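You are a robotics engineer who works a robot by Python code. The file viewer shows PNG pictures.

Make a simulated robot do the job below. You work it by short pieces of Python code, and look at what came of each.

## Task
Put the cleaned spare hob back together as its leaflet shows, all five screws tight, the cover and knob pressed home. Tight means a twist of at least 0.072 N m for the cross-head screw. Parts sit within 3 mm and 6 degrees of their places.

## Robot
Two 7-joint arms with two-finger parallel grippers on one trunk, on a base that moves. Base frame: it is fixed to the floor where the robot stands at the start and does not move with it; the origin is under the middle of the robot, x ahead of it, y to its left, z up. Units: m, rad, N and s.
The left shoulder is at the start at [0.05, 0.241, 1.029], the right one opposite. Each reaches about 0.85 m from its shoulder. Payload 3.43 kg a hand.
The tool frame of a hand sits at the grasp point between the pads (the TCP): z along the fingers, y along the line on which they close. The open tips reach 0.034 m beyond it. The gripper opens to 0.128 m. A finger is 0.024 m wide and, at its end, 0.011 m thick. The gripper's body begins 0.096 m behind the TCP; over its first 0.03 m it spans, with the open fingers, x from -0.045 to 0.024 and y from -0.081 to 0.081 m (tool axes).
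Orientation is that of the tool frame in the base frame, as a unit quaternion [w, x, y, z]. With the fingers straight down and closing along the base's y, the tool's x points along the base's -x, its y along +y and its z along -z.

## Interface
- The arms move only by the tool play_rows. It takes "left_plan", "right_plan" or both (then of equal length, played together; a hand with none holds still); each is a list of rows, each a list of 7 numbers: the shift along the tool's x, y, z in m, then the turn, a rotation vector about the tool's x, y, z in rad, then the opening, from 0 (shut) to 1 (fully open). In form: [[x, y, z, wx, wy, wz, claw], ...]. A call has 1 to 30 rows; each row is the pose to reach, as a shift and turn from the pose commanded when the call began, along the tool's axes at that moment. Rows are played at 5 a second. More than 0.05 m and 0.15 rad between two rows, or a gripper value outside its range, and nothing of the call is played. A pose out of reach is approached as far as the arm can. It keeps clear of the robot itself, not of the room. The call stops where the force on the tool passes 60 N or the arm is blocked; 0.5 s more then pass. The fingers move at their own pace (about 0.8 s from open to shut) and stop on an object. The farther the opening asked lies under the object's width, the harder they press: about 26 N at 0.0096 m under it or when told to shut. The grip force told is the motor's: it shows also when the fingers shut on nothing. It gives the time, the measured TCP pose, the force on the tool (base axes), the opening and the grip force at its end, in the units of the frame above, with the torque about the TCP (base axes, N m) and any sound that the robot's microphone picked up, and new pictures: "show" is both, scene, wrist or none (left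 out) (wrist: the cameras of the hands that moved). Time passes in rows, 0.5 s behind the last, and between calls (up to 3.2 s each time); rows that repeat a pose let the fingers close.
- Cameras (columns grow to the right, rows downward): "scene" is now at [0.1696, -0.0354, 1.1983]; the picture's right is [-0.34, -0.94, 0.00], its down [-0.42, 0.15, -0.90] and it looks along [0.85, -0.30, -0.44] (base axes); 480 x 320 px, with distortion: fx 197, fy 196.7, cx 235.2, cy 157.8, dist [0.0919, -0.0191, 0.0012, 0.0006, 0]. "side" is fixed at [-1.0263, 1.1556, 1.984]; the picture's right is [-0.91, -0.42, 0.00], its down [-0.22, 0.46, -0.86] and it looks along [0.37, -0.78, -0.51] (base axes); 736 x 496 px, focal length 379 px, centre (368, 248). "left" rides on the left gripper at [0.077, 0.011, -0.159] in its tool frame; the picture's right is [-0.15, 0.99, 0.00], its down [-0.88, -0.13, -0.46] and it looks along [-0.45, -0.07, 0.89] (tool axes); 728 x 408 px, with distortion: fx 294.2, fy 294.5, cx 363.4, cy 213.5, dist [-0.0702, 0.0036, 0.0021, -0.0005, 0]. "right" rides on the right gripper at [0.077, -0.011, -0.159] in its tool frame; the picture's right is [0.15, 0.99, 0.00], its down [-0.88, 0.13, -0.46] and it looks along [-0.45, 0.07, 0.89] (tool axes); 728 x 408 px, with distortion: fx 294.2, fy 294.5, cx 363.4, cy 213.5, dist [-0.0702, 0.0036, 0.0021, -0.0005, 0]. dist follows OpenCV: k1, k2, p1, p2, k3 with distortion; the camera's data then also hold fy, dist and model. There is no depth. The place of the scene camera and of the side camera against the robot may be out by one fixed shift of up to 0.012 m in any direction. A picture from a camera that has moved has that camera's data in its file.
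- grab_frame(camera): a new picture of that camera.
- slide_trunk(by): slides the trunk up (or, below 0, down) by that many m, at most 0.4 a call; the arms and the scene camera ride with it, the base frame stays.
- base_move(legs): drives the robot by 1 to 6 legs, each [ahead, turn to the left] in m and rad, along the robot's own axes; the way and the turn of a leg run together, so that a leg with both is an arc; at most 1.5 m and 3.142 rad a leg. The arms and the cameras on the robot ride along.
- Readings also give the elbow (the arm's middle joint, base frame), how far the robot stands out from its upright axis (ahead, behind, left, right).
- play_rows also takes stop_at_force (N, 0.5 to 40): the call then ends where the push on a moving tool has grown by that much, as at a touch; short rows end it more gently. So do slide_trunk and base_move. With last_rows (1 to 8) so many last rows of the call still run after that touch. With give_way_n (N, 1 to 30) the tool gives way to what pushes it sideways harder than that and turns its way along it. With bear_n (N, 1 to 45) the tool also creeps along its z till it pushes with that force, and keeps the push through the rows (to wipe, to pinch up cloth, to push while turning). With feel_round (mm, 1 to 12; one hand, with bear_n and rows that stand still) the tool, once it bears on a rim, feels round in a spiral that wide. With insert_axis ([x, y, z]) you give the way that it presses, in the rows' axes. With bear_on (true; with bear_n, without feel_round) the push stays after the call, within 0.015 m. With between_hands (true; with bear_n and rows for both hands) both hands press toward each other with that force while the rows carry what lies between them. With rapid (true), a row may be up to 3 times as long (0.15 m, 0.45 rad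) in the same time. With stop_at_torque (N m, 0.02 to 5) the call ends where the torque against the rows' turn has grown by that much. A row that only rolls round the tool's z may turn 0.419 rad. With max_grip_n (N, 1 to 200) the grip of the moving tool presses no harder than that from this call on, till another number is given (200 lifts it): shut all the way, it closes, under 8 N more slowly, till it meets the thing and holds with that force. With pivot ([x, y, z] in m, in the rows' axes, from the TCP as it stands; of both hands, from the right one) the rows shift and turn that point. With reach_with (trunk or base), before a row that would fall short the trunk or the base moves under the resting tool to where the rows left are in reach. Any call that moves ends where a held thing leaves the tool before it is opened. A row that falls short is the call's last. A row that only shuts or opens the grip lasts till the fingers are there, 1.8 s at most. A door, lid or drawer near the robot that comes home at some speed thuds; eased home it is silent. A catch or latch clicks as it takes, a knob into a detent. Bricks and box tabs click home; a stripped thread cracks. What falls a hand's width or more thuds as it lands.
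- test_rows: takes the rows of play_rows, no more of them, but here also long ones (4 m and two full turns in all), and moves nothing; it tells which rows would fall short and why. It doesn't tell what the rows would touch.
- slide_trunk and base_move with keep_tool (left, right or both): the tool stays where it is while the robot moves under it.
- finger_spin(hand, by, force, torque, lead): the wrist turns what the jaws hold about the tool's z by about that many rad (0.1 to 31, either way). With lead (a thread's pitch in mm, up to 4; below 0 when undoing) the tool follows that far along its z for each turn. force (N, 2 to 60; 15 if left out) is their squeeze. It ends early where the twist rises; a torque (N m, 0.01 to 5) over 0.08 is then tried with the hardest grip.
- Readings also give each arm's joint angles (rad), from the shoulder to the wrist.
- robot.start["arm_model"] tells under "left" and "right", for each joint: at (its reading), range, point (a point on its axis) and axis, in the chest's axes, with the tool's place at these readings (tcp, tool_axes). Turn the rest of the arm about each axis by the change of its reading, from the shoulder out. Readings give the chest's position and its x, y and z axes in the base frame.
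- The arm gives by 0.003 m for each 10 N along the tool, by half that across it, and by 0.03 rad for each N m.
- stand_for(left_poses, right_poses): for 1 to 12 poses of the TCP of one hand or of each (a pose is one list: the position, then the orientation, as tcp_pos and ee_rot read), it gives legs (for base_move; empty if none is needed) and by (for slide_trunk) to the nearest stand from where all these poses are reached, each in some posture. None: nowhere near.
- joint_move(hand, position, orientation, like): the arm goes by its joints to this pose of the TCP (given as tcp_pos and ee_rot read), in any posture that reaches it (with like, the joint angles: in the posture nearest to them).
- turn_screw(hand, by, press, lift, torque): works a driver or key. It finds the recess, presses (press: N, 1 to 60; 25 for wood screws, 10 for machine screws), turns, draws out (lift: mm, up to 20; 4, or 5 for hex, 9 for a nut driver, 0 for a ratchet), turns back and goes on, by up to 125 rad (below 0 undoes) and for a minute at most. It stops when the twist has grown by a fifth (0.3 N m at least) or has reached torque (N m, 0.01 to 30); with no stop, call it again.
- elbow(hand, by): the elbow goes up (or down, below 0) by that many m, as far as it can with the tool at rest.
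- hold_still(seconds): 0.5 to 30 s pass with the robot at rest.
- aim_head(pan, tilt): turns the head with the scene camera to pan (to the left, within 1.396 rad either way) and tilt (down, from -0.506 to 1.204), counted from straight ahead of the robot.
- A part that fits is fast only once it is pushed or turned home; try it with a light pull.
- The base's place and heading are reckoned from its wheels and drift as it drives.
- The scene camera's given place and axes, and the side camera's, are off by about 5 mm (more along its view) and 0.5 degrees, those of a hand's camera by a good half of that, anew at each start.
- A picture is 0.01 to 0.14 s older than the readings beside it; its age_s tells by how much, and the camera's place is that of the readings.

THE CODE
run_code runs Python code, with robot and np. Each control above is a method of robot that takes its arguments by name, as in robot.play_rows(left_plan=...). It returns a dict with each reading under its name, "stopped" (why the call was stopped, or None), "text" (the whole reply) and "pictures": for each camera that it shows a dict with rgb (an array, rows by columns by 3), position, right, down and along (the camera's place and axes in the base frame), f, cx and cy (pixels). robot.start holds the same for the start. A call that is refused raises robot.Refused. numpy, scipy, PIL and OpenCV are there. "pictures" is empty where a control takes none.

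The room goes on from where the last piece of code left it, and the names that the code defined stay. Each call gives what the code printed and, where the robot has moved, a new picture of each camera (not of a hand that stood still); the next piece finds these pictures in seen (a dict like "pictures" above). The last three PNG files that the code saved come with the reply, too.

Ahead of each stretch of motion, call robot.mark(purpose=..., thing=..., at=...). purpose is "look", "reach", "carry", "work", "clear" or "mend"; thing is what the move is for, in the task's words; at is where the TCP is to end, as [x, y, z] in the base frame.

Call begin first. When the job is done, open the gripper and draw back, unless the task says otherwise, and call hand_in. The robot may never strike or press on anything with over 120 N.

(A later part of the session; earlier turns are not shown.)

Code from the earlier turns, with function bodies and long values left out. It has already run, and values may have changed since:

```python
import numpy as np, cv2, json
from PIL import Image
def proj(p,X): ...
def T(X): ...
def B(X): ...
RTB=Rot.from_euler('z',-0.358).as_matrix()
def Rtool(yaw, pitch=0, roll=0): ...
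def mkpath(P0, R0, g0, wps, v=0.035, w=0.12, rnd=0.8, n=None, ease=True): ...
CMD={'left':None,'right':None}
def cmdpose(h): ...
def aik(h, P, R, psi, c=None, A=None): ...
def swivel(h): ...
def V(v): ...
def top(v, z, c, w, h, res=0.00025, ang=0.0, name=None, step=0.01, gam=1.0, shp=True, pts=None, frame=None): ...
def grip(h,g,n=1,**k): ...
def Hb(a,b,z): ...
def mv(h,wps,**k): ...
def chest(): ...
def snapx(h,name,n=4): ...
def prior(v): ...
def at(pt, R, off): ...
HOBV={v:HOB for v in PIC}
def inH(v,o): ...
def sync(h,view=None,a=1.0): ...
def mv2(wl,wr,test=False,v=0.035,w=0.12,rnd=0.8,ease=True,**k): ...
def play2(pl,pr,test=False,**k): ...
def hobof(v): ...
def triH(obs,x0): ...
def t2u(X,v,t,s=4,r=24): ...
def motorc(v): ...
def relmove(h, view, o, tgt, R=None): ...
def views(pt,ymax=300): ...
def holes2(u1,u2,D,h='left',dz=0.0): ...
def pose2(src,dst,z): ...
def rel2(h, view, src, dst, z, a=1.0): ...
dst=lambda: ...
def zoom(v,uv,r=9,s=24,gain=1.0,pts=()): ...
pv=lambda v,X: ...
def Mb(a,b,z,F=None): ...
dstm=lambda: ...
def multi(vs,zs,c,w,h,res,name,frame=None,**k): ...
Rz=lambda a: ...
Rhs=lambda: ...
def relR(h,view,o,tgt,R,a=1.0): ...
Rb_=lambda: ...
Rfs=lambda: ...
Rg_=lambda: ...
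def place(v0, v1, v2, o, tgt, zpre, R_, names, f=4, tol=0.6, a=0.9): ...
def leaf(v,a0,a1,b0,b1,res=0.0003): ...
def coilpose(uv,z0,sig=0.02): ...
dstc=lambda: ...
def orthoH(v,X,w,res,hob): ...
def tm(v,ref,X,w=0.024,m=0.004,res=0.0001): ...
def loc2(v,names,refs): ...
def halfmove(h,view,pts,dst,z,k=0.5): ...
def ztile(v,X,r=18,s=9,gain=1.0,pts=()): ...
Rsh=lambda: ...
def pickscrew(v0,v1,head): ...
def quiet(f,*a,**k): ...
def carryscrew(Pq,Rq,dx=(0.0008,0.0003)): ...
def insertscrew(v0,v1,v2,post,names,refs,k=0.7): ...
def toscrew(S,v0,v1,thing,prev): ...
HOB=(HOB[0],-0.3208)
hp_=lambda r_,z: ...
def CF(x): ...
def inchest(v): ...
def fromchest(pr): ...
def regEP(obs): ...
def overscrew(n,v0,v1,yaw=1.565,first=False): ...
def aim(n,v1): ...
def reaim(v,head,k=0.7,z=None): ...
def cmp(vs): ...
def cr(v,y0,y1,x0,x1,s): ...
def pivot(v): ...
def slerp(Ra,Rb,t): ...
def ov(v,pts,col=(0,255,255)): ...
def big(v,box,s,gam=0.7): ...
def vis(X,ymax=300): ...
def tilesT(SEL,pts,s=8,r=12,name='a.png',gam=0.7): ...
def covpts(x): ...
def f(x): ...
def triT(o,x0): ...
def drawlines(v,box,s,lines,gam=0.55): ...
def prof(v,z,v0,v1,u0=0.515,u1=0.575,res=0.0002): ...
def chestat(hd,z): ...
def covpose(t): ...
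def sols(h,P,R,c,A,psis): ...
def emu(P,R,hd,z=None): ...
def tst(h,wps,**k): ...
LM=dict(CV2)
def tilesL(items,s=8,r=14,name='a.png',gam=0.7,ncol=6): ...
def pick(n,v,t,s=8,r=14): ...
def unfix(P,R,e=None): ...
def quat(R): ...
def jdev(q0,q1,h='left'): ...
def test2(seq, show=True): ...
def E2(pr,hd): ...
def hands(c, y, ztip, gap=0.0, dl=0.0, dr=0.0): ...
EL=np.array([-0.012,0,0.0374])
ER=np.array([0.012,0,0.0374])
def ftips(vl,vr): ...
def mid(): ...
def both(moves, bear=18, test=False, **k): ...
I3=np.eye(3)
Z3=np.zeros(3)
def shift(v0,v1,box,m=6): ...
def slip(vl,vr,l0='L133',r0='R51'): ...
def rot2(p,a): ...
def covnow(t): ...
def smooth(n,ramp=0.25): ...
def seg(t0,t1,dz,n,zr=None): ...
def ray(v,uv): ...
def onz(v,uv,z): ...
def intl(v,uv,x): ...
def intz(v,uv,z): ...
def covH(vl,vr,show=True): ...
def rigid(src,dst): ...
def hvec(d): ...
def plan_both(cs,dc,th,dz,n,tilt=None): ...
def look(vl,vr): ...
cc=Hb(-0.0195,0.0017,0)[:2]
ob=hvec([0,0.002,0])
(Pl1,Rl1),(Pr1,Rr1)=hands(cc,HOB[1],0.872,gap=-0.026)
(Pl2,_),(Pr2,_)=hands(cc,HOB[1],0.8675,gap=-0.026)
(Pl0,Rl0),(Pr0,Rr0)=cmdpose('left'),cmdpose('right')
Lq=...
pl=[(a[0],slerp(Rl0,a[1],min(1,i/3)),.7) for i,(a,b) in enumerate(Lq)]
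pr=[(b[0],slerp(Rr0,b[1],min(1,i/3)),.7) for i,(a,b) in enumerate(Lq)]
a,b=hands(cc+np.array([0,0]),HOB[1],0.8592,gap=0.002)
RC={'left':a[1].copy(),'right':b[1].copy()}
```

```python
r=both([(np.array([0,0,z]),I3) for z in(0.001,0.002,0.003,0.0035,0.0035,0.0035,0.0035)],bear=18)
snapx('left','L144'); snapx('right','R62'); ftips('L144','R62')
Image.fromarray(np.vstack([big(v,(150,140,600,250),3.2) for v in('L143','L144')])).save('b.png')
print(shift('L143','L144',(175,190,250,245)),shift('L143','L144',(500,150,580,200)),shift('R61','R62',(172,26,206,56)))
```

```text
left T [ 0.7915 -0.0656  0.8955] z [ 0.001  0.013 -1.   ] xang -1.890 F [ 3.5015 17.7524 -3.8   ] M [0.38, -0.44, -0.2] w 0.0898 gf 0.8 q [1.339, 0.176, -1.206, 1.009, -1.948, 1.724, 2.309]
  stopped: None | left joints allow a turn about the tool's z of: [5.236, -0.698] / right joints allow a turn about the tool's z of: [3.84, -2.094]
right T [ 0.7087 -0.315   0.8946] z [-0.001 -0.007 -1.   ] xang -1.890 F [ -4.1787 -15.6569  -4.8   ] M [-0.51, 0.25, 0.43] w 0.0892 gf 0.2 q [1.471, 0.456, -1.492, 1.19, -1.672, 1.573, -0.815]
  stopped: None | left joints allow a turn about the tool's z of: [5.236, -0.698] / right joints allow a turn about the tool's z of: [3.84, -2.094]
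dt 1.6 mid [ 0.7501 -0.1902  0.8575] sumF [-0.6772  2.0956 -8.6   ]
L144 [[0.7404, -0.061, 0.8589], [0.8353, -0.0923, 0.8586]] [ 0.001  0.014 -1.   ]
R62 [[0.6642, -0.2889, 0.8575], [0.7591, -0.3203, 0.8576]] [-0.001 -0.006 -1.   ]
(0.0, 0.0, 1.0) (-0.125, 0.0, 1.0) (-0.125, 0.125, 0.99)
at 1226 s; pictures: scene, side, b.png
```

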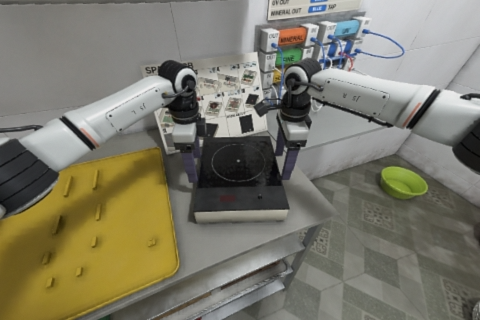

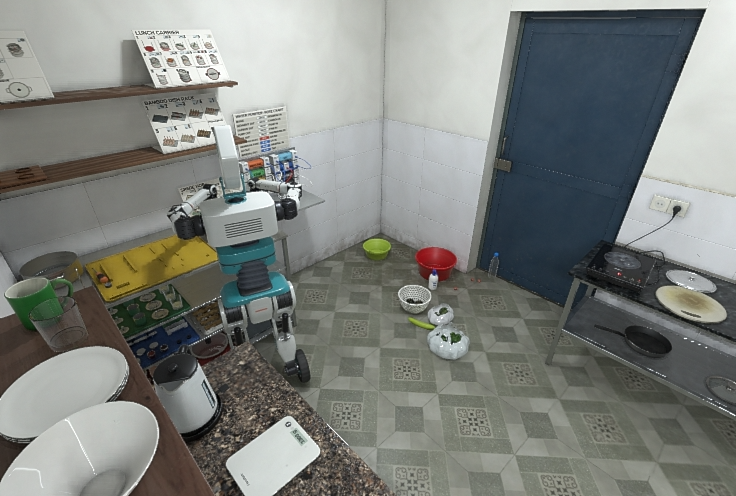

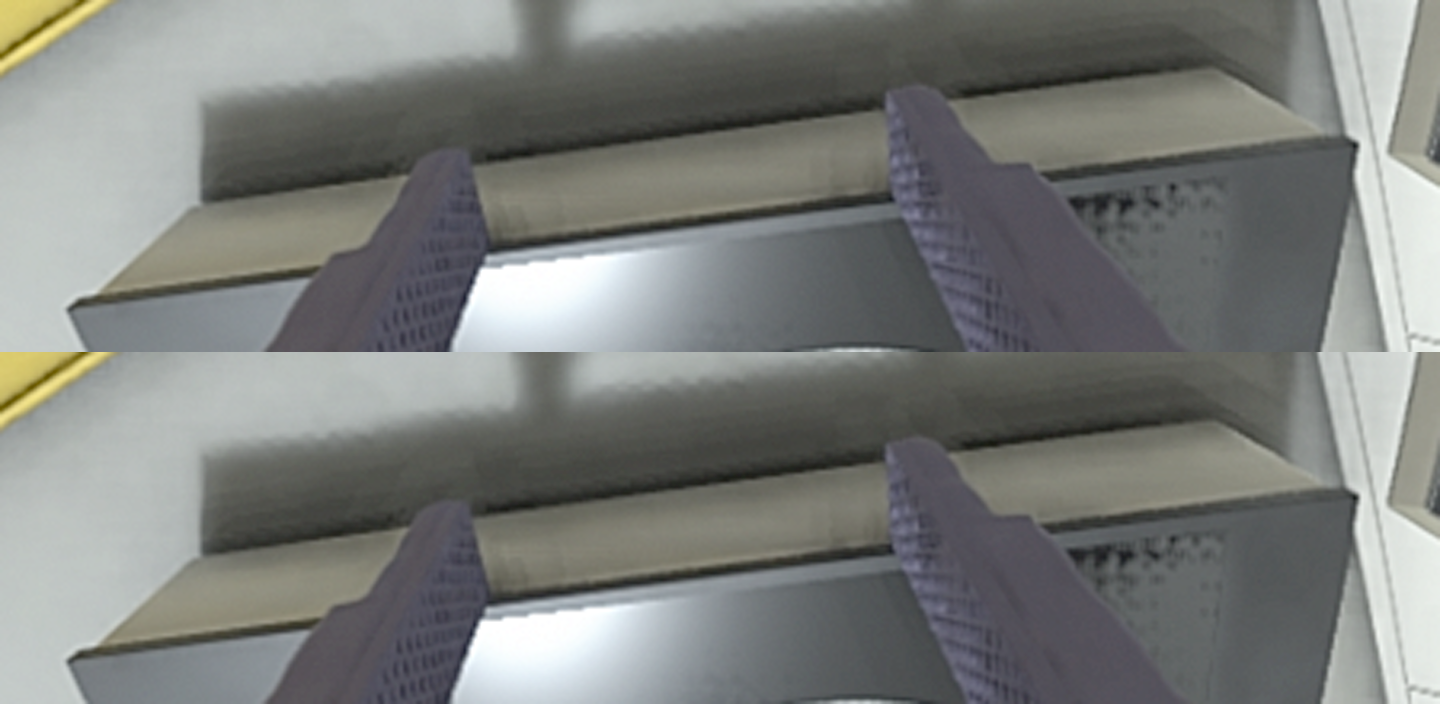

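```python
KN=np.array([0.6842,0.5795,0.8175]); LM['knob']=KN
vs=[a for a,b,c_ in sorted(vis(KN),key=lambda x:x[1])][:12]; print(vs)
tilesL([('knob',v) for v in vs],s=4,r=32,gam=0.8)
Image.fromarray(np.hstack([big('L138',(520,0,660,100),5,1.0),np.pad(big('L137',(520,30,660,115),5,1.0),((0,75),(0,0),(0,0)))])).save('b.png')
Image.fromarray(np.hstack([big('R43',(20,40,170,130),5,1.0),big('R44',(160,0,310,90),5,1.0)])).save('c.png')
```

```text
['L61', 'L112', 'L60', 'L107', 'L111', 'L79', 'L102', 'L106', 'L71', 'L101', 'L70', 'L78']
at 1226 s; pictures: a.png, b.png, c.png
```

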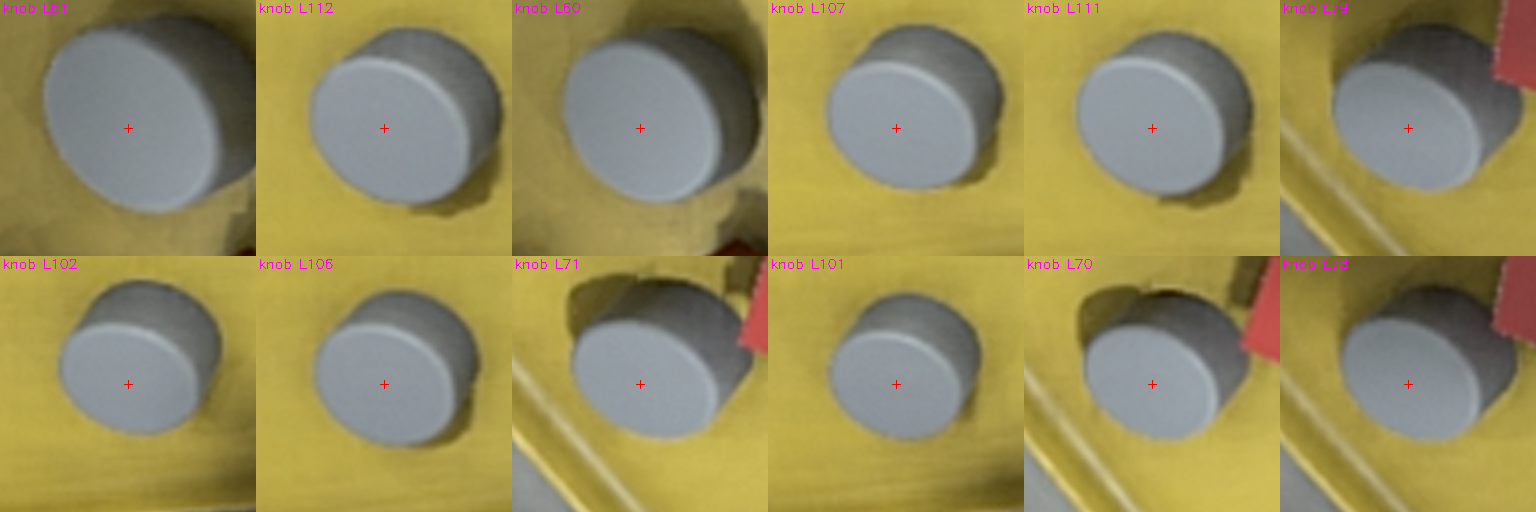

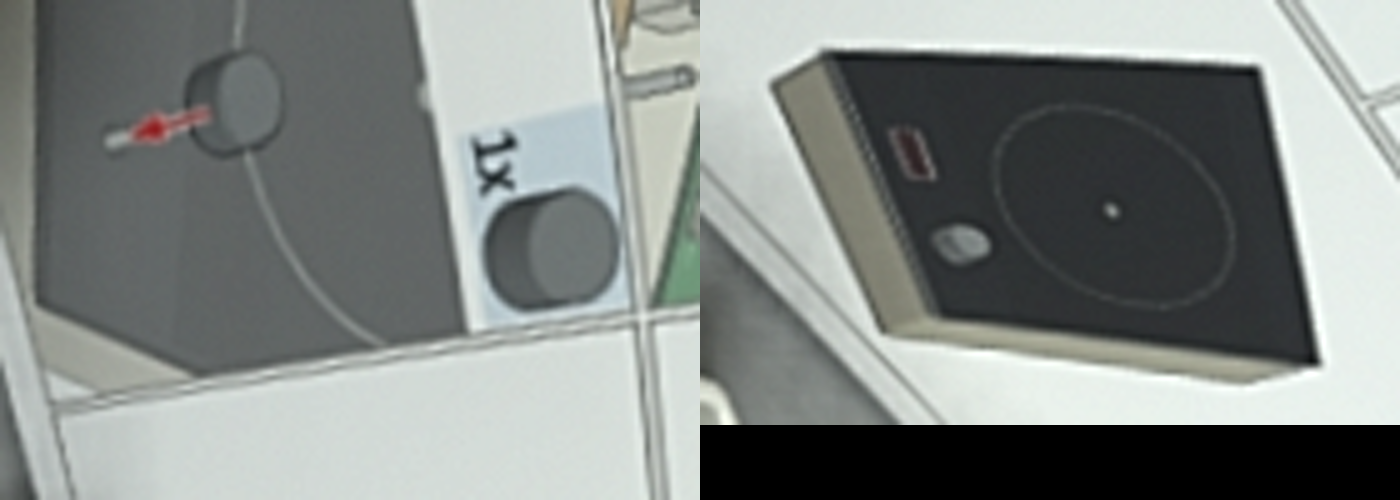

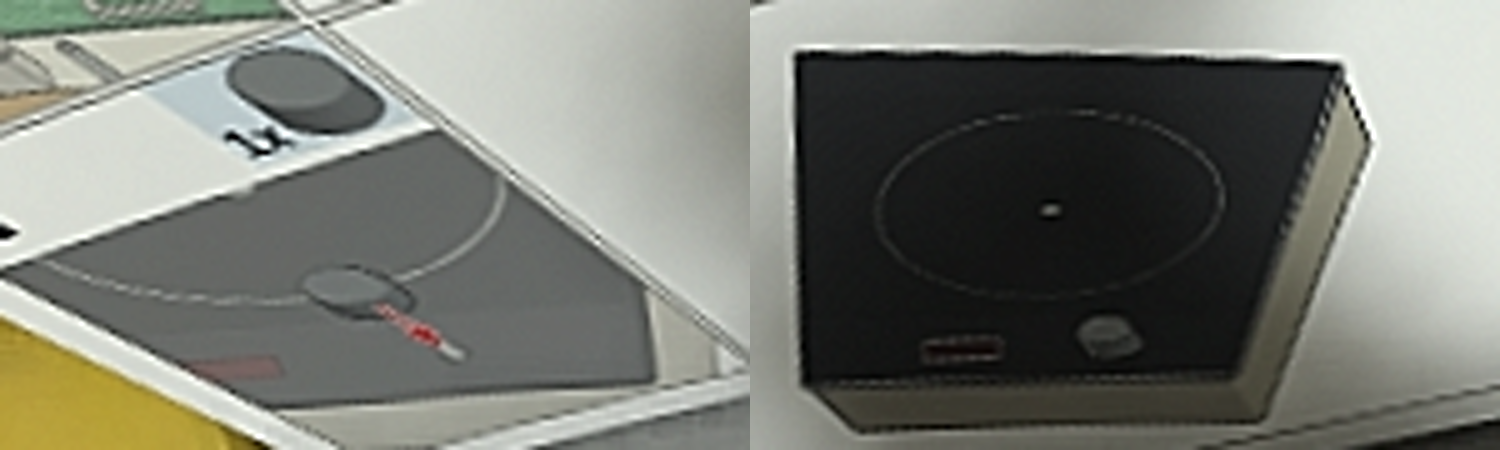

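```python
sync('left','L144'); sync('right','R62'); CMD['left']=(CMD['left'][0],RC['left']); CMD['right']=(CMD['right'][0],RC['right'])
(Pl0,Rl0),(Pr0,Rr0)=cmdpose('left'),cmdpose('right')
Rk=Rtool(3.5); Pk=at(KN+[0,0,0.035],Rk,[0,0,0.0374]); Ps=at(Hb(-0.135,-0.049,0.90),Rk,[0,0,0.0374])
wl=[(Pl0+hvec([0,0.016,-0.003]),Rl0,0.7),(Pl0+hvec([-0.005,0.07,0.035]),None,0.7),(B((0.74,0.33,0.95)),slerp(Rl0,Rk,0.7),0.5),(Pk+[0,0,0.03],Rk,0.34),(Pk,Rk,0.34)]
tst('left',wl+[(Pk-[0,0,0.05],Rk,0.3),(Pk+[0,0,0.05],Rk,0),(B((0.70,0.2,0.95)),Rk,0),(Ps+[0,0,0.02],Rk,0),(Ps-[0,0,0.035],Rk,0)])
wr=[(Pr0+hvec([0,-0.016,-0.003]),Rr0,0.7),(Pr0+hvec([-0.01,-0.07,0.035]),None,0.7),(B((0.55,-0.50,1.0)),Rtool(-2.1),0.7)]
tst('right',wr)
c,A=chest()
for nm,P_ in(('knob',Pk-[0,0,0.045]),('shaft',Ps-[0,0,0.03])):
    for psi in(60,75,90):
        print(nm,psi,[x[0].round(2).tolist() for x in aik('left',P_,Rk,np.radians(psi),c,A) if x[0][5]>0])
```

```text
51 every row is in reach
10 every row is in reach
knob 60 [[-0.26, 1.11, 0.61, 1.35, -2.08, 1.76, 0.18], [2.88, 2.03, -2.53, 1.35, -2.08, 1.76, 0.18]]
knob 75 [[-0.5, 1.24, 0.63, 1.35, -1.87, 1.61, 0.25], [2.64, 1.9, -2.51, 1.35, -1.87, 1.61, 0.25]]
knob 90 [[-0.91, 1.36, 0.82, 1.35, -1.67, 1.45, 0.28], [2.23, 1.78, -2.32, 1.35, -1.67, 1.45, 0.28]]
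shaft 60 [[1.26, -0.15, -1.19, 1.19, -2.03, 1.83, 1.87], [-1.88, -2.99, 1.95, 1.19, -2.03, 1.83, 1.87]]
shaft 75 [[1.4, -0.11, -1.39, 1.19, -1.81, 1.69, 1.92], [-1.74, -3.03, 1.75, 1.19, -1.81, 1.69, 1.92]]
shaft 90 [[1.54, -0.1, -1.59, 1.19, -1.59, 1.54, 1.94], [-1.6, -3.04, 1.55, 1.19, -1.59, 1.54, 1.94]]
at 1226 s; pictures: scene, side
```

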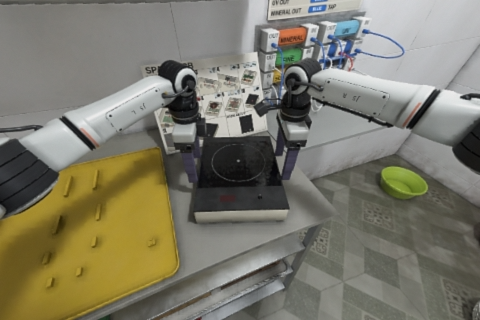

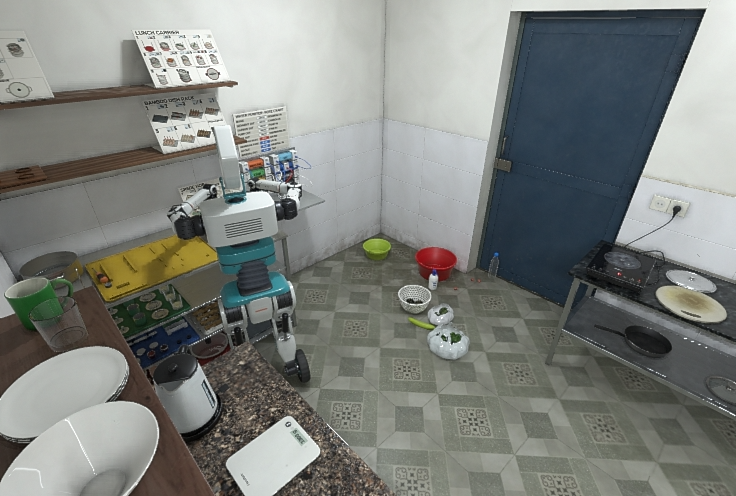

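```python
Pk=at(KN+[0,0,0.012],Rk,[0,0,0.0374])
l1=[(Pl0+hvec([0,0.004,-0.003]),Rl0,0.7),(Pl0+hvec([0,0.012,-0.002]),Rl0,0.7)]; r1=[(Pr0+hvec([0,-0.004,-0.003]),Rr0,0.7),(Pr0+hvec([0,-0.012,-0.002]),Rr0,0.7)]
wl=[(Pl0+hvec([-0.005,0.07,0.035]),None,0.7),(B((0.74,0.33,0.95)),slerp(Rl0,Rk,0.7),0.5),(Pk+[0,0,0.04],Rk,0.34),(Pk,Rk,0.34)]
wr=[(Pr0+hvec([-0.01,-0.07,0.035]),None,0.7),(B((0.55,-0.50,1.0)),Rtool(-2.1),0.7)]
pl=l1+mkpath(*l1[-1],wl); pr=r1+mkpath(*r1[-1],wr,v=0.025); pr+=[pr[-1]]*(len(pl)-len(pr)); print(len(pl))
robot.mark(purpose='reach',thing='knob',at=Pk.tolist())
r=play2(pl,pr)
snapx('left','L145'); snapx('right','R63'); print(swivel('left'))
P,R=prior('L145'); print(T(P+R@[0,0,0.0374]))
top('L145',0.8175,KN,0.1,0.1,0.00012,name='a.png',pts=[KN,T(P+R@[0,0,0.0374])],gam=0.8);
```

```text
25
left T [0.6796 0.5686 0.8713] z [ 0.001  0.003 -1.   ] xang -2.781 F [ 0.6671 -0.0707 -0.3   ] M [0.01, 0.02, 0.0] w 0.0436 gf 0.2 q [1.052, 1.752, -1.337, 1.431, -1.443, 1.309, 0.326]
  stopped: None | left joints allow a turn about the tool's z of: [3.316, -2.618] / right joints allow a turn about the tool's z of: [3.84, -2.094]
right T [ 0.5529 -0.489   1.0054] z [ 0.003 -0.    -1.   ] xang -2.102 F [0.1759 0.3861 0.3   ] M [0.02, 0.02, -0.01] w 0.0891 gf 0.1 q [1.609, 1.098, -1.367, 1.59, -1.548, 1.806, -0.836]
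  stopped: None | left joints allow a turn about the tool's z of: [3.316, -2.618] / right joints allow a turn about the tool's z of: [3.84, -2.094]
105.53471243265997
[0.6798 0.5692 0.8344]
at 1232 s; pictures: scene, right, left, side, a.png
```

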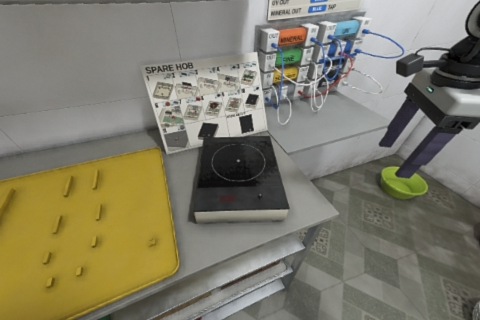

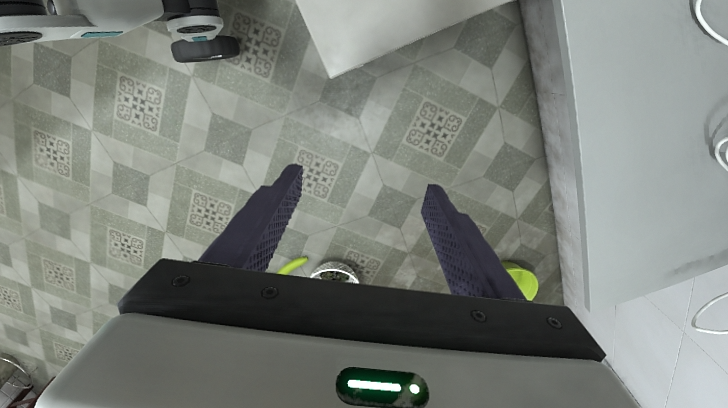

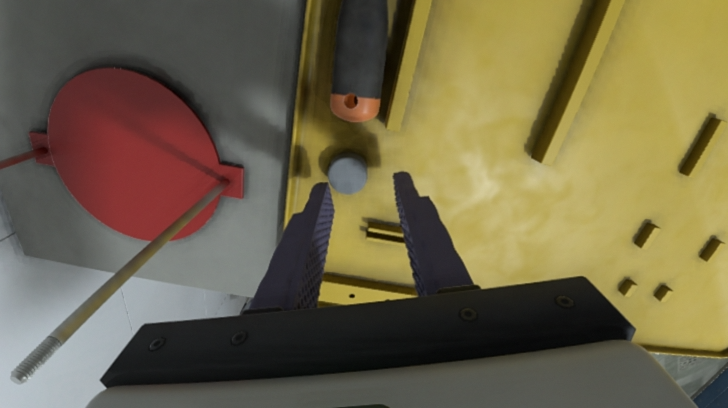

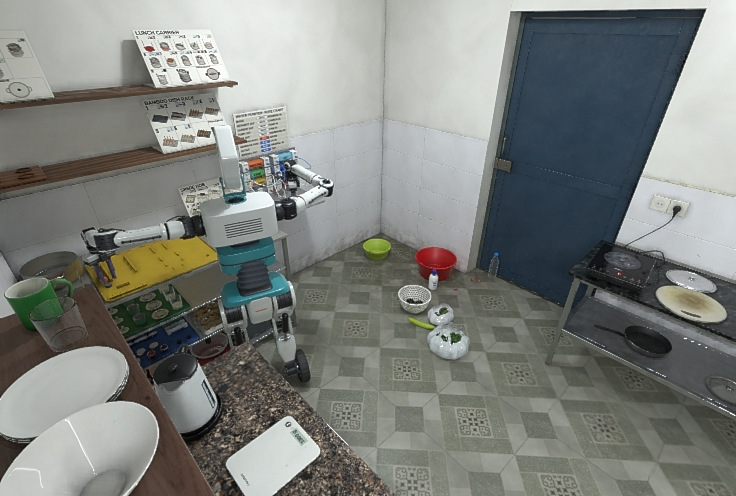

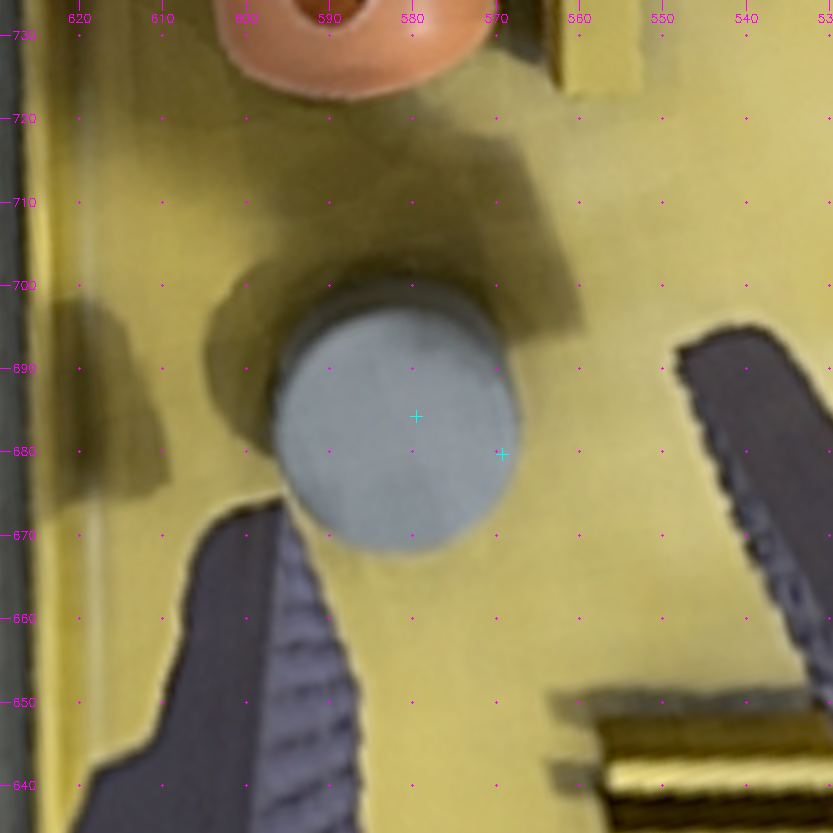

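```python
sync('left','L145'); P0,R0=cmdpose('left')
K1=np.array([0.6829,0.5817,0.8055]); FT=np.array([0,0,0.0374])
w=[(at(K1+[0,0,0.022],Rk,FT),Rk,0.32),(at(K1,Rk,FT),Rk,0.32)]
r=mv('left',w,v=0.008,stop_at_force=3,rnd=0.4)
snapx('left','L146'); P,R=prior('L146'); print(T(P+R@FT))
top('L146',0.8175,KN,0.1,0.1,0.00012,name='a.png',pts=[K1,T(P+R@FT)],gam=0.8);
```

```text
left T [0.684  0.5823 0.8425] z [ 0.001  0.003 -1.   ] xang -2.781 F [0.1058 0.5734 0.7   ] M [-0.01, -0.03, 0.0] w 0.0404 gf 0.1 q [1.014, 1.707, -1.384, 1.34, -1.414, 1.234, 0.271]
  stopped: None | left joints allow a turn about the tool's z of: [3.142, -2.618]
  err mm [ 1.1  0.6 -0.4] rot [ 0.0026 -0.0012  0.0021]
[0.6839 0.5828 0.8056]
at 1234 s; pictures: scene, left, side, a.png
```

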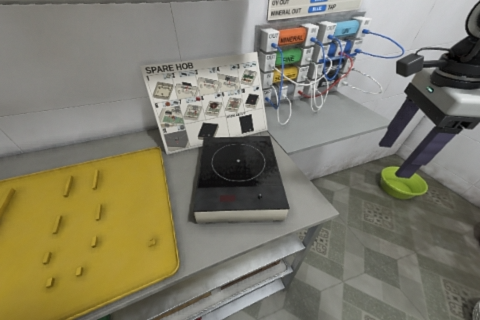

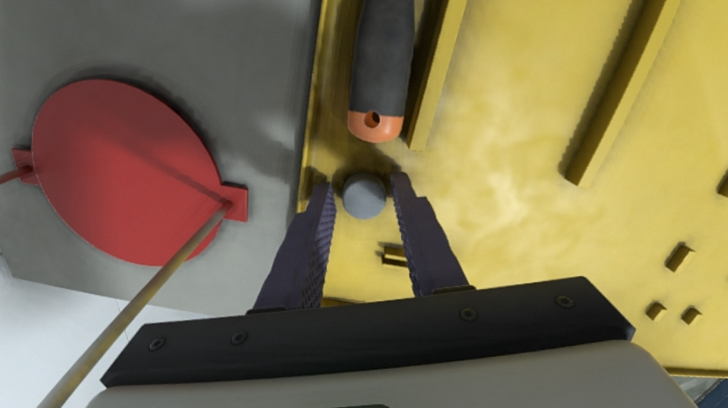

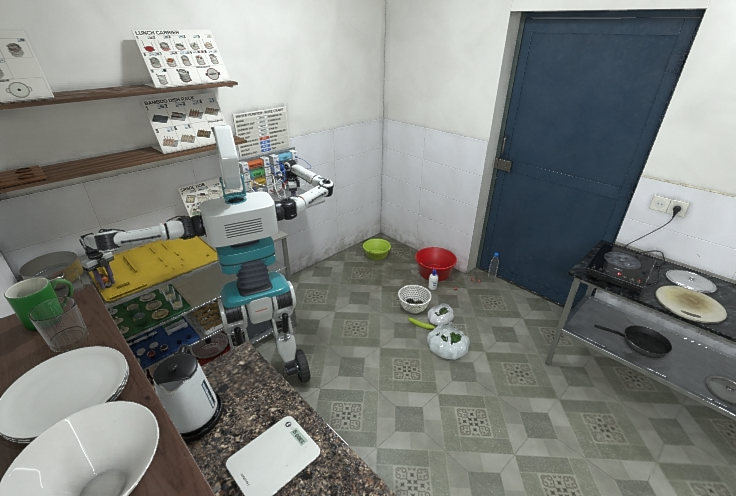

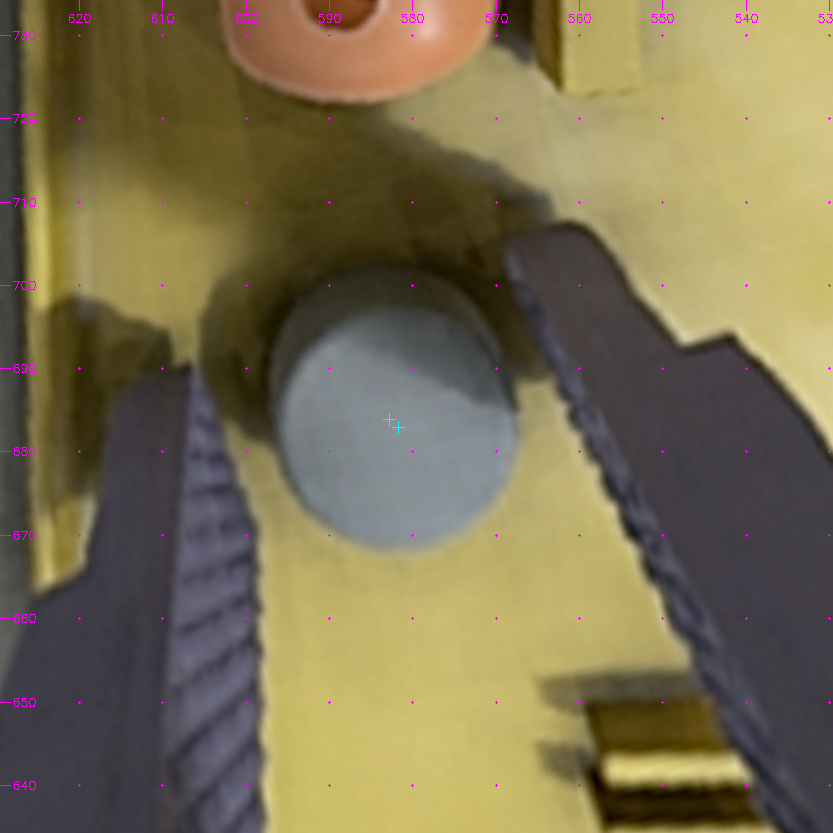

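```python
r=grip('left',0.0,1,max_grip_n=200)
snapx('left','L147'); sync('left','L147'); P0,R0=cmdpose('left')
Ps=at(Hb(-0.135,-0.049,0.915),Rk,FT)
for via in((0.70,0.35,0.95),(0.74,0.42,0.93),(0.76,0.45,0.92)):
    w=[(P0+[0,0,0.04],Rk,0),(B(via),Rk,0),(B((0.68,0.0,0.97)),Rk,0),(Ps,Rk,0),(Ps-[0,0,0.05],Rk,0)]
    print(via); tst('left',w)
P,R=prior('L147'); Image.fromarray(zoom('L147',[364.,193.],r=36,s=10,gain=1.3)).save('a.png')
```

```text
left T [0.6845 0.5818 0.843 ] z [ 0.001  0.003 -1.   ] xang -2.781 F [ 0.2689 -0.4333  0.2   ] M [0.01, -0.01, 0.02] w 0.0286 gf 25.6 q [1.014, 1.705, -1.382, 1.342, -1.415, 1.234, 0.272]
  stopped: None | left joints allow a turn about the tool's z of: [3.142, -2.618]
(0.7, 0.35, 0.95)
28 every row is in reach
(0.74, 0.42, 0.93)
28 every row is in reach
(0.76, 0.45, 0.92)
29 every row is in reach
at 1235 s; pictures: scene, left, side, a.png
```

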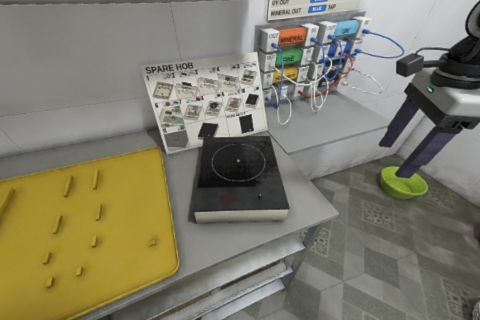

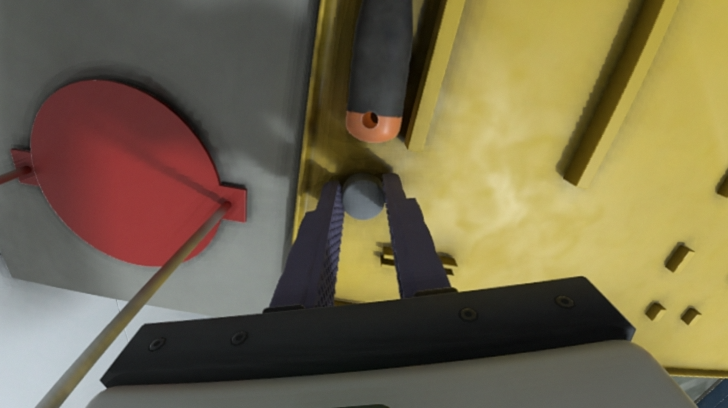

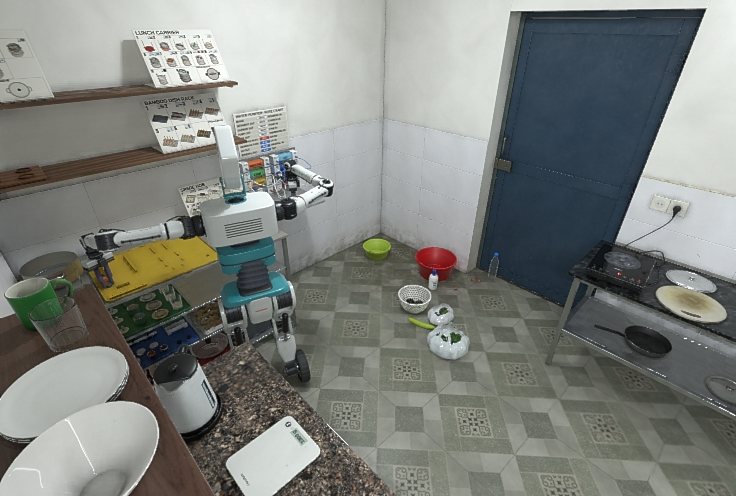

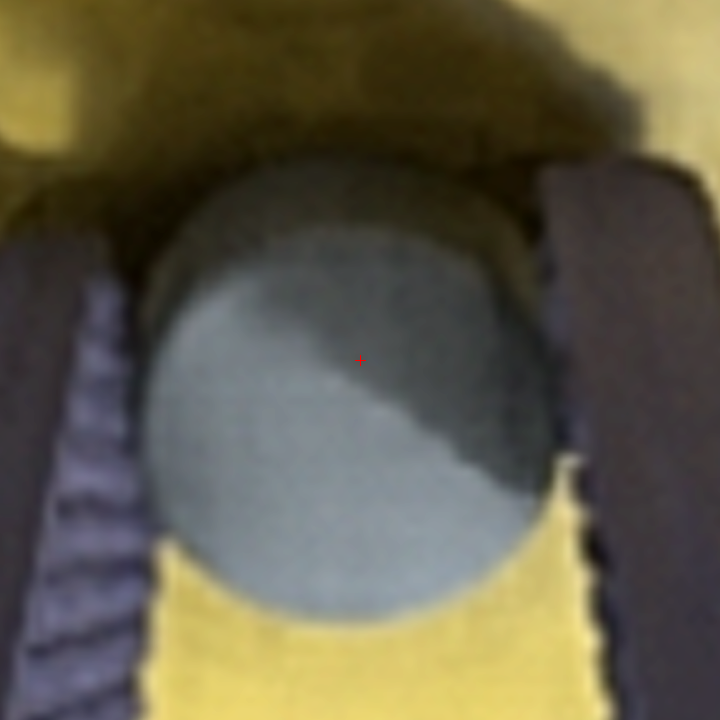

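```python
KT=intz('L147',(363.1,199.4),0.0255); print('knob top in tool',KT*1000); KB=np.array([KT[0],KT[1],0.042])
Ph=at(Hb(-0.135,-0.049,0.899),Rk,KB)-0.017*Rk[:,0]
robot.mark(purpose='carry',thing='knob',at=at(Hb(-0.135,-0.049,0.865),Rk,KB).tolist())
w=[(P0+[0,0,0.04],Rk,0),(B((0.75,0.43,0.93)),Rk,0),(B((0.69,0.0,0.97)),Rk,0),(Ph+[0,0,0.012]+B((0,0.025,0))-B((0,0,0)),Rk,0),(Ph,Rk,0)]
r=mv('left',w)
snapx('left','L148'); HOBV['L148']=HOB; print(inH('L148',KB),swivel('left'))
Image.fromarray(np.hstack([top('L148',z,(-0.135,-0.049),0.05,0.05,0.0001,frame=HOB,pts=[(-0.135,-0.049)],gam=0.7) for z in(0.8757,0.8634)]+[cv2.resize(zoom('L148',[364.,193.],r=36,s=10,gain=1.3),(499,499))])).save('a.png')
```

```text
knob top in tool [-1.0428  0.1591 25.5   ]
left T [ 0.6048 -0.2056  0.9426] z [-0.003 -0.003 -1.   ] xang -2.791 F [0.4097 0.0465 0.5   ] M [0.0, 0.01, 0.04] w 0.0286 gf 26.6 q [1.491, -0.115, -1.417, 1.237, -1.698, 1.695, 1.986]
  stopped: None | left joints allow a turn about the tool's z of: [4.887, -1.047]
  err mm [-3.6  2.5  1.6] rot [-0.0033  0.003  -0.0079]
[-151.9466  -58.7108  900.7132] 79.7346356104756
Traceback (most recent call last):
  File "code291", line 7, in <module>
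    Image.fromarray(np.hstack([top('L148',z,(-0.135,-0.049),0.05,0.05,0.0001,frame=HOB,pts=[(-0.135,-0.049)],gam=0.7) for z in(0.8757,0.8634)]+[cv2.resize(zoom('L148',[364.,193.],r=36,s=10,gain=1.3),(499,499))])).save('a.png')
                    ~~~~~~~~~^^^^^^^^^^^^^^^^^^^^^^^^^^^^^^^^^^^^^^^^^^^^^^^^^^^^^^^^^^^^^^^^^^^^^^^^^^^^^^^^^^^^^^^^^^^^^^^^^^^^^^^^^^^^^^^^^^^^^^^^^^^^^^^^^^^^^^^^^^^^^^^^^^^^^^^^^^^^^^^^^^^^^^^^^^^^^^^^^^^^^^
ValueError: all the input array dimensions except for the concatenation axis must match exactly, but along dimension 0, the array at index 0 has size 500 and the array at index 2 has size 499
at 1241 s; pictures: scene, left, side
```

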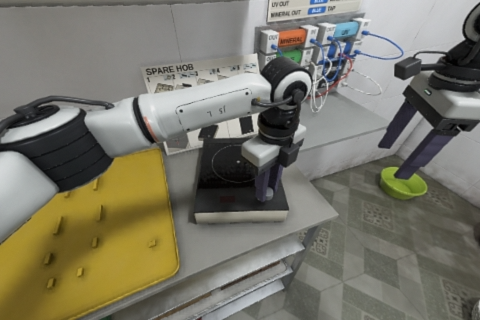

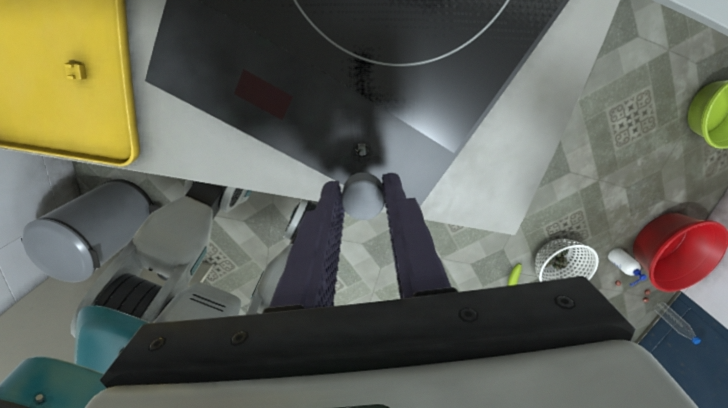

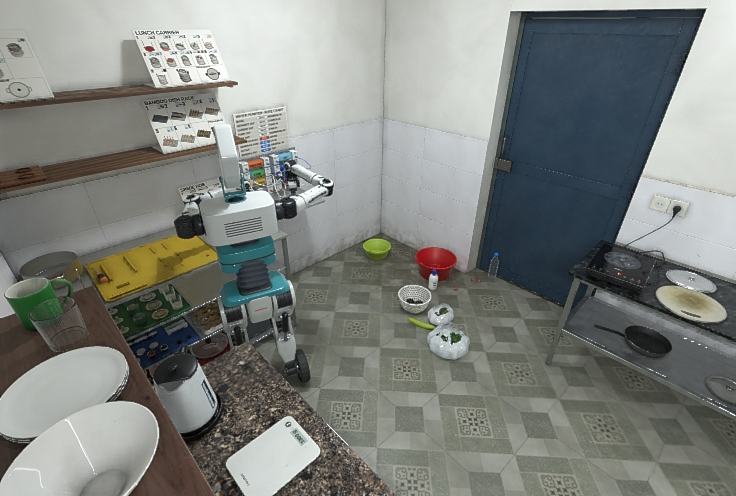

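```python
snapx('left','L148',12); HOBV['L148']=HOB
Image.fromarray(np.hstack([top('L148',z,(-0.135,-0.049),0.05,0.05,0.0001,frame=HOB,pts=[(-0.135,-0.049)],gam=0.5) for z in(0.8757,0.8634)]+[cv2.resize(zoom('L148',[364.,193.],r=36,s=10,gain=1.3),(500,500))])).save('a.png')
top('L148',0.8634,(-0.10,0.0),0.27,0.17,0.0002,frame=HOB,name='b.png',gam=0.6,pts=[(-0.1685,0.122),(-0.1685,-0.118)]);
```

```text
at 1241 s; pictures: a.png, b.png
```

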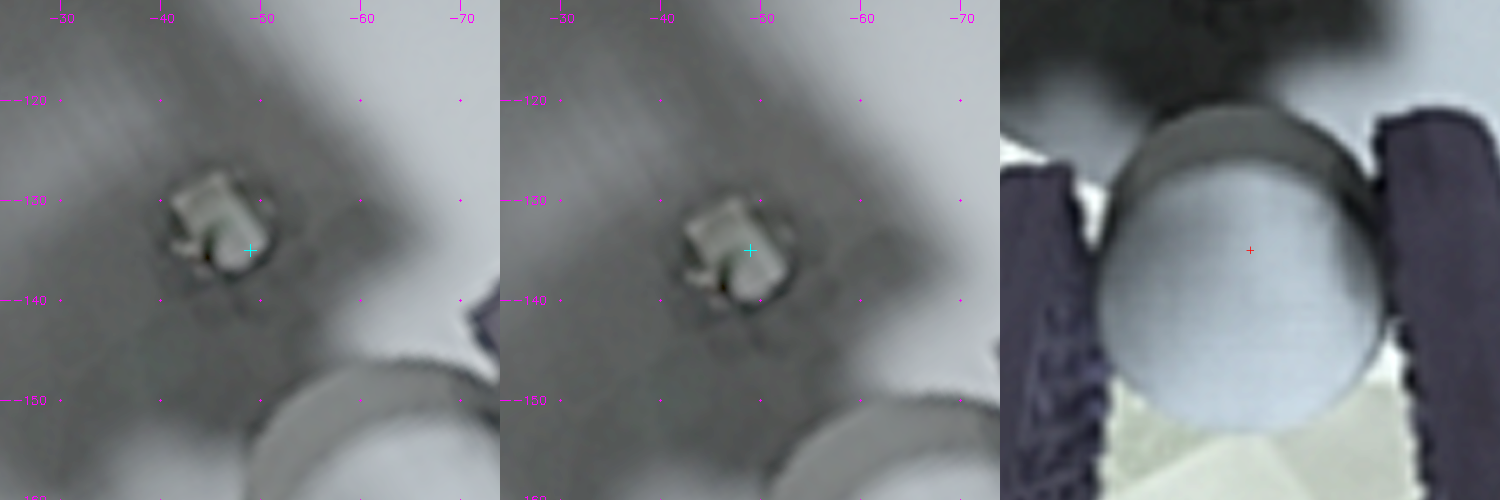

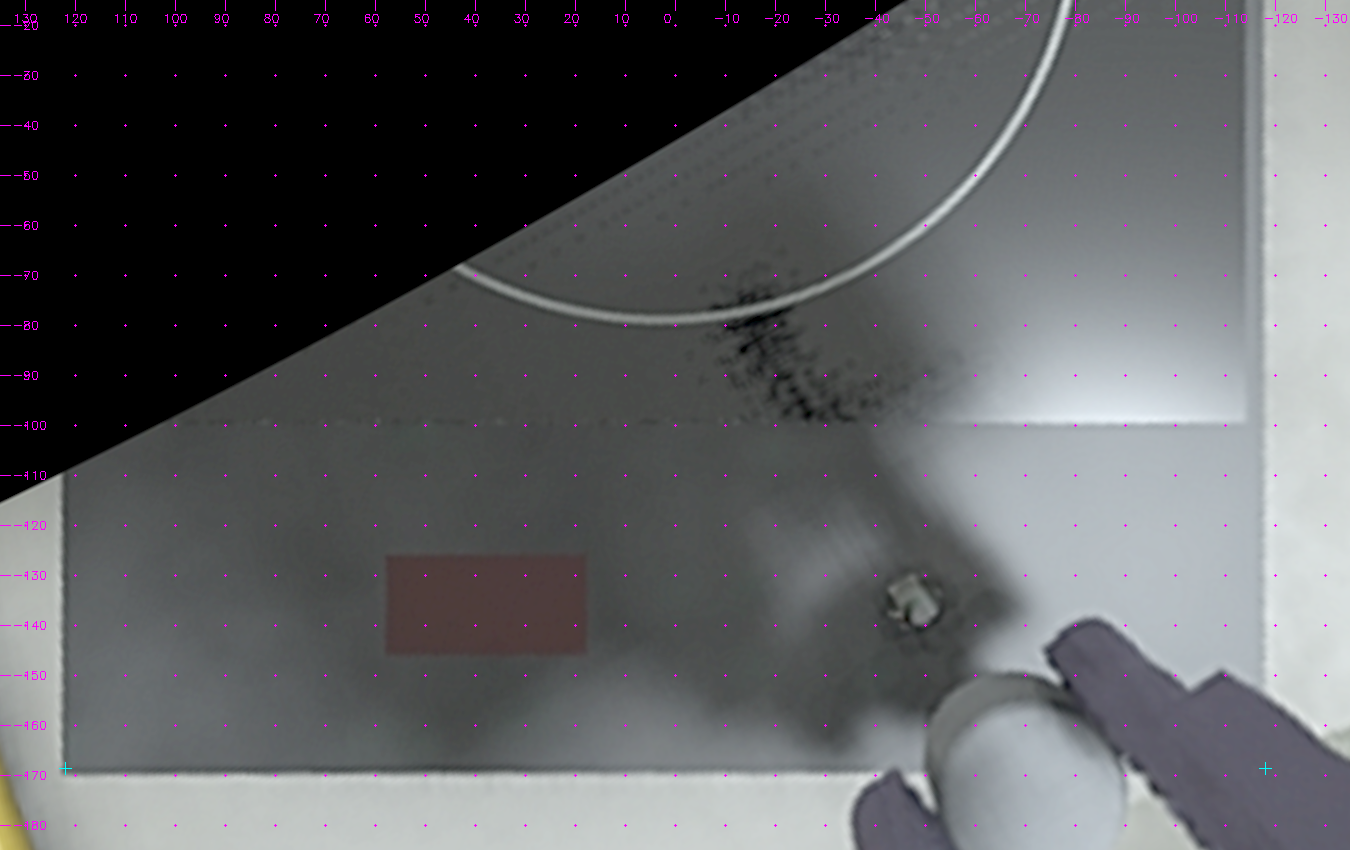

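```python
KT=intz('L148',(362.9,199.45),0.0255); KB=np.array([KT[0],KT[1],0.042]); print(KB*1000)
SH=np.array([-0.1350,-0.0480])
sync('left','L148'); Pn=at(Hb(*SH,0.880),Rk,KB)
r=mv('left',[(Pn+[0,0,0.008],Rk,0),(Pn,Rk,0)],v=0.008,stop_at_force=3,rnd=0.5)
def kcheck(v):
    snapx('left',v,8); HOBV[v]=HOB; ds=[]
    for X,w_ in(((-0.136,0.038,0.8634),0.056),((-0.0996,-0.108,0.8634),0.028),((-0.1694,0.1226,0.8634),0.02)):
        u,d,s=tm(v,'L148',np.array(X),w=w_); print('  lm',np.array(X[:2])*1000,d.round(2),round(s,2)); ds.append(d)
    k=inH(v,KB); print('knob bottom',k,'axis',(RTB.T@prior(v)[1])[:,2].round(4))
    im=top(v,0.8634,(-0.125,0.0),0.27,0.12,0.0002,frame=HOB,gam=0.6,pts=[(-0.1259,0.0578),(-0.1259,0.0177),(-0.1459,0.0578),(-0.1459,0.0177),(-0.1694,0.1226),(-0.0996,-0.114),(-0.1694,0.0),(-0.12,-0.118)])
    P,R=prior(v); t=np.linspace(0,2*np.pi,24); pts=[proj(V(v),P+R@np.array([KB[0]+0.0148*np.cos(a),KB[1]+0.0148*np.sin(a),z]))[0] for a in t for z in(0.0255,0.042)]
    Image.fromarray(im).save('b.png'); Image.fromarray(zoom(v,[364.,193.],r=36,s=8,gain=1.3,pts=pts)).save('a.png'); return k,ds
k,ds=kcheck('L149')
```

```text
[-1.0599  0.0204 42.    ]
left T [ 0.624  -0.2002  0.9222] z [ 0.004 -0.    -1.   ] xang -2.783 F [ 0.6078 -1.0538 -0.2   ] M [0.01, 0.02, 0.0] w 0.0286 gf 26.2 q [1.464, -0.101, -1.443, 1.196, -1.724, 1.658, 1.937]
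  stopped: None | left joints allow a turn about the tool's z of: [4.887, -1.047]
  err mm [-0.7  1.1  0.2] rot [-0.0004 -0.0044  0.0001]
  lm [-136.   38.] [-0.4 -0.2] 0.62
  lm [ -99.6 -108. ] [-0.5  0.1] 0.97
  lm [-169.4  122.6] [-0.2 -0.2] 0.9
knob bottom [-134.926   -48.0238  879.9388] axis [ 0.0041 -0.0013 -1.    ]
at 1242 s; pictures: scene, left, side, b.png, a.png
```

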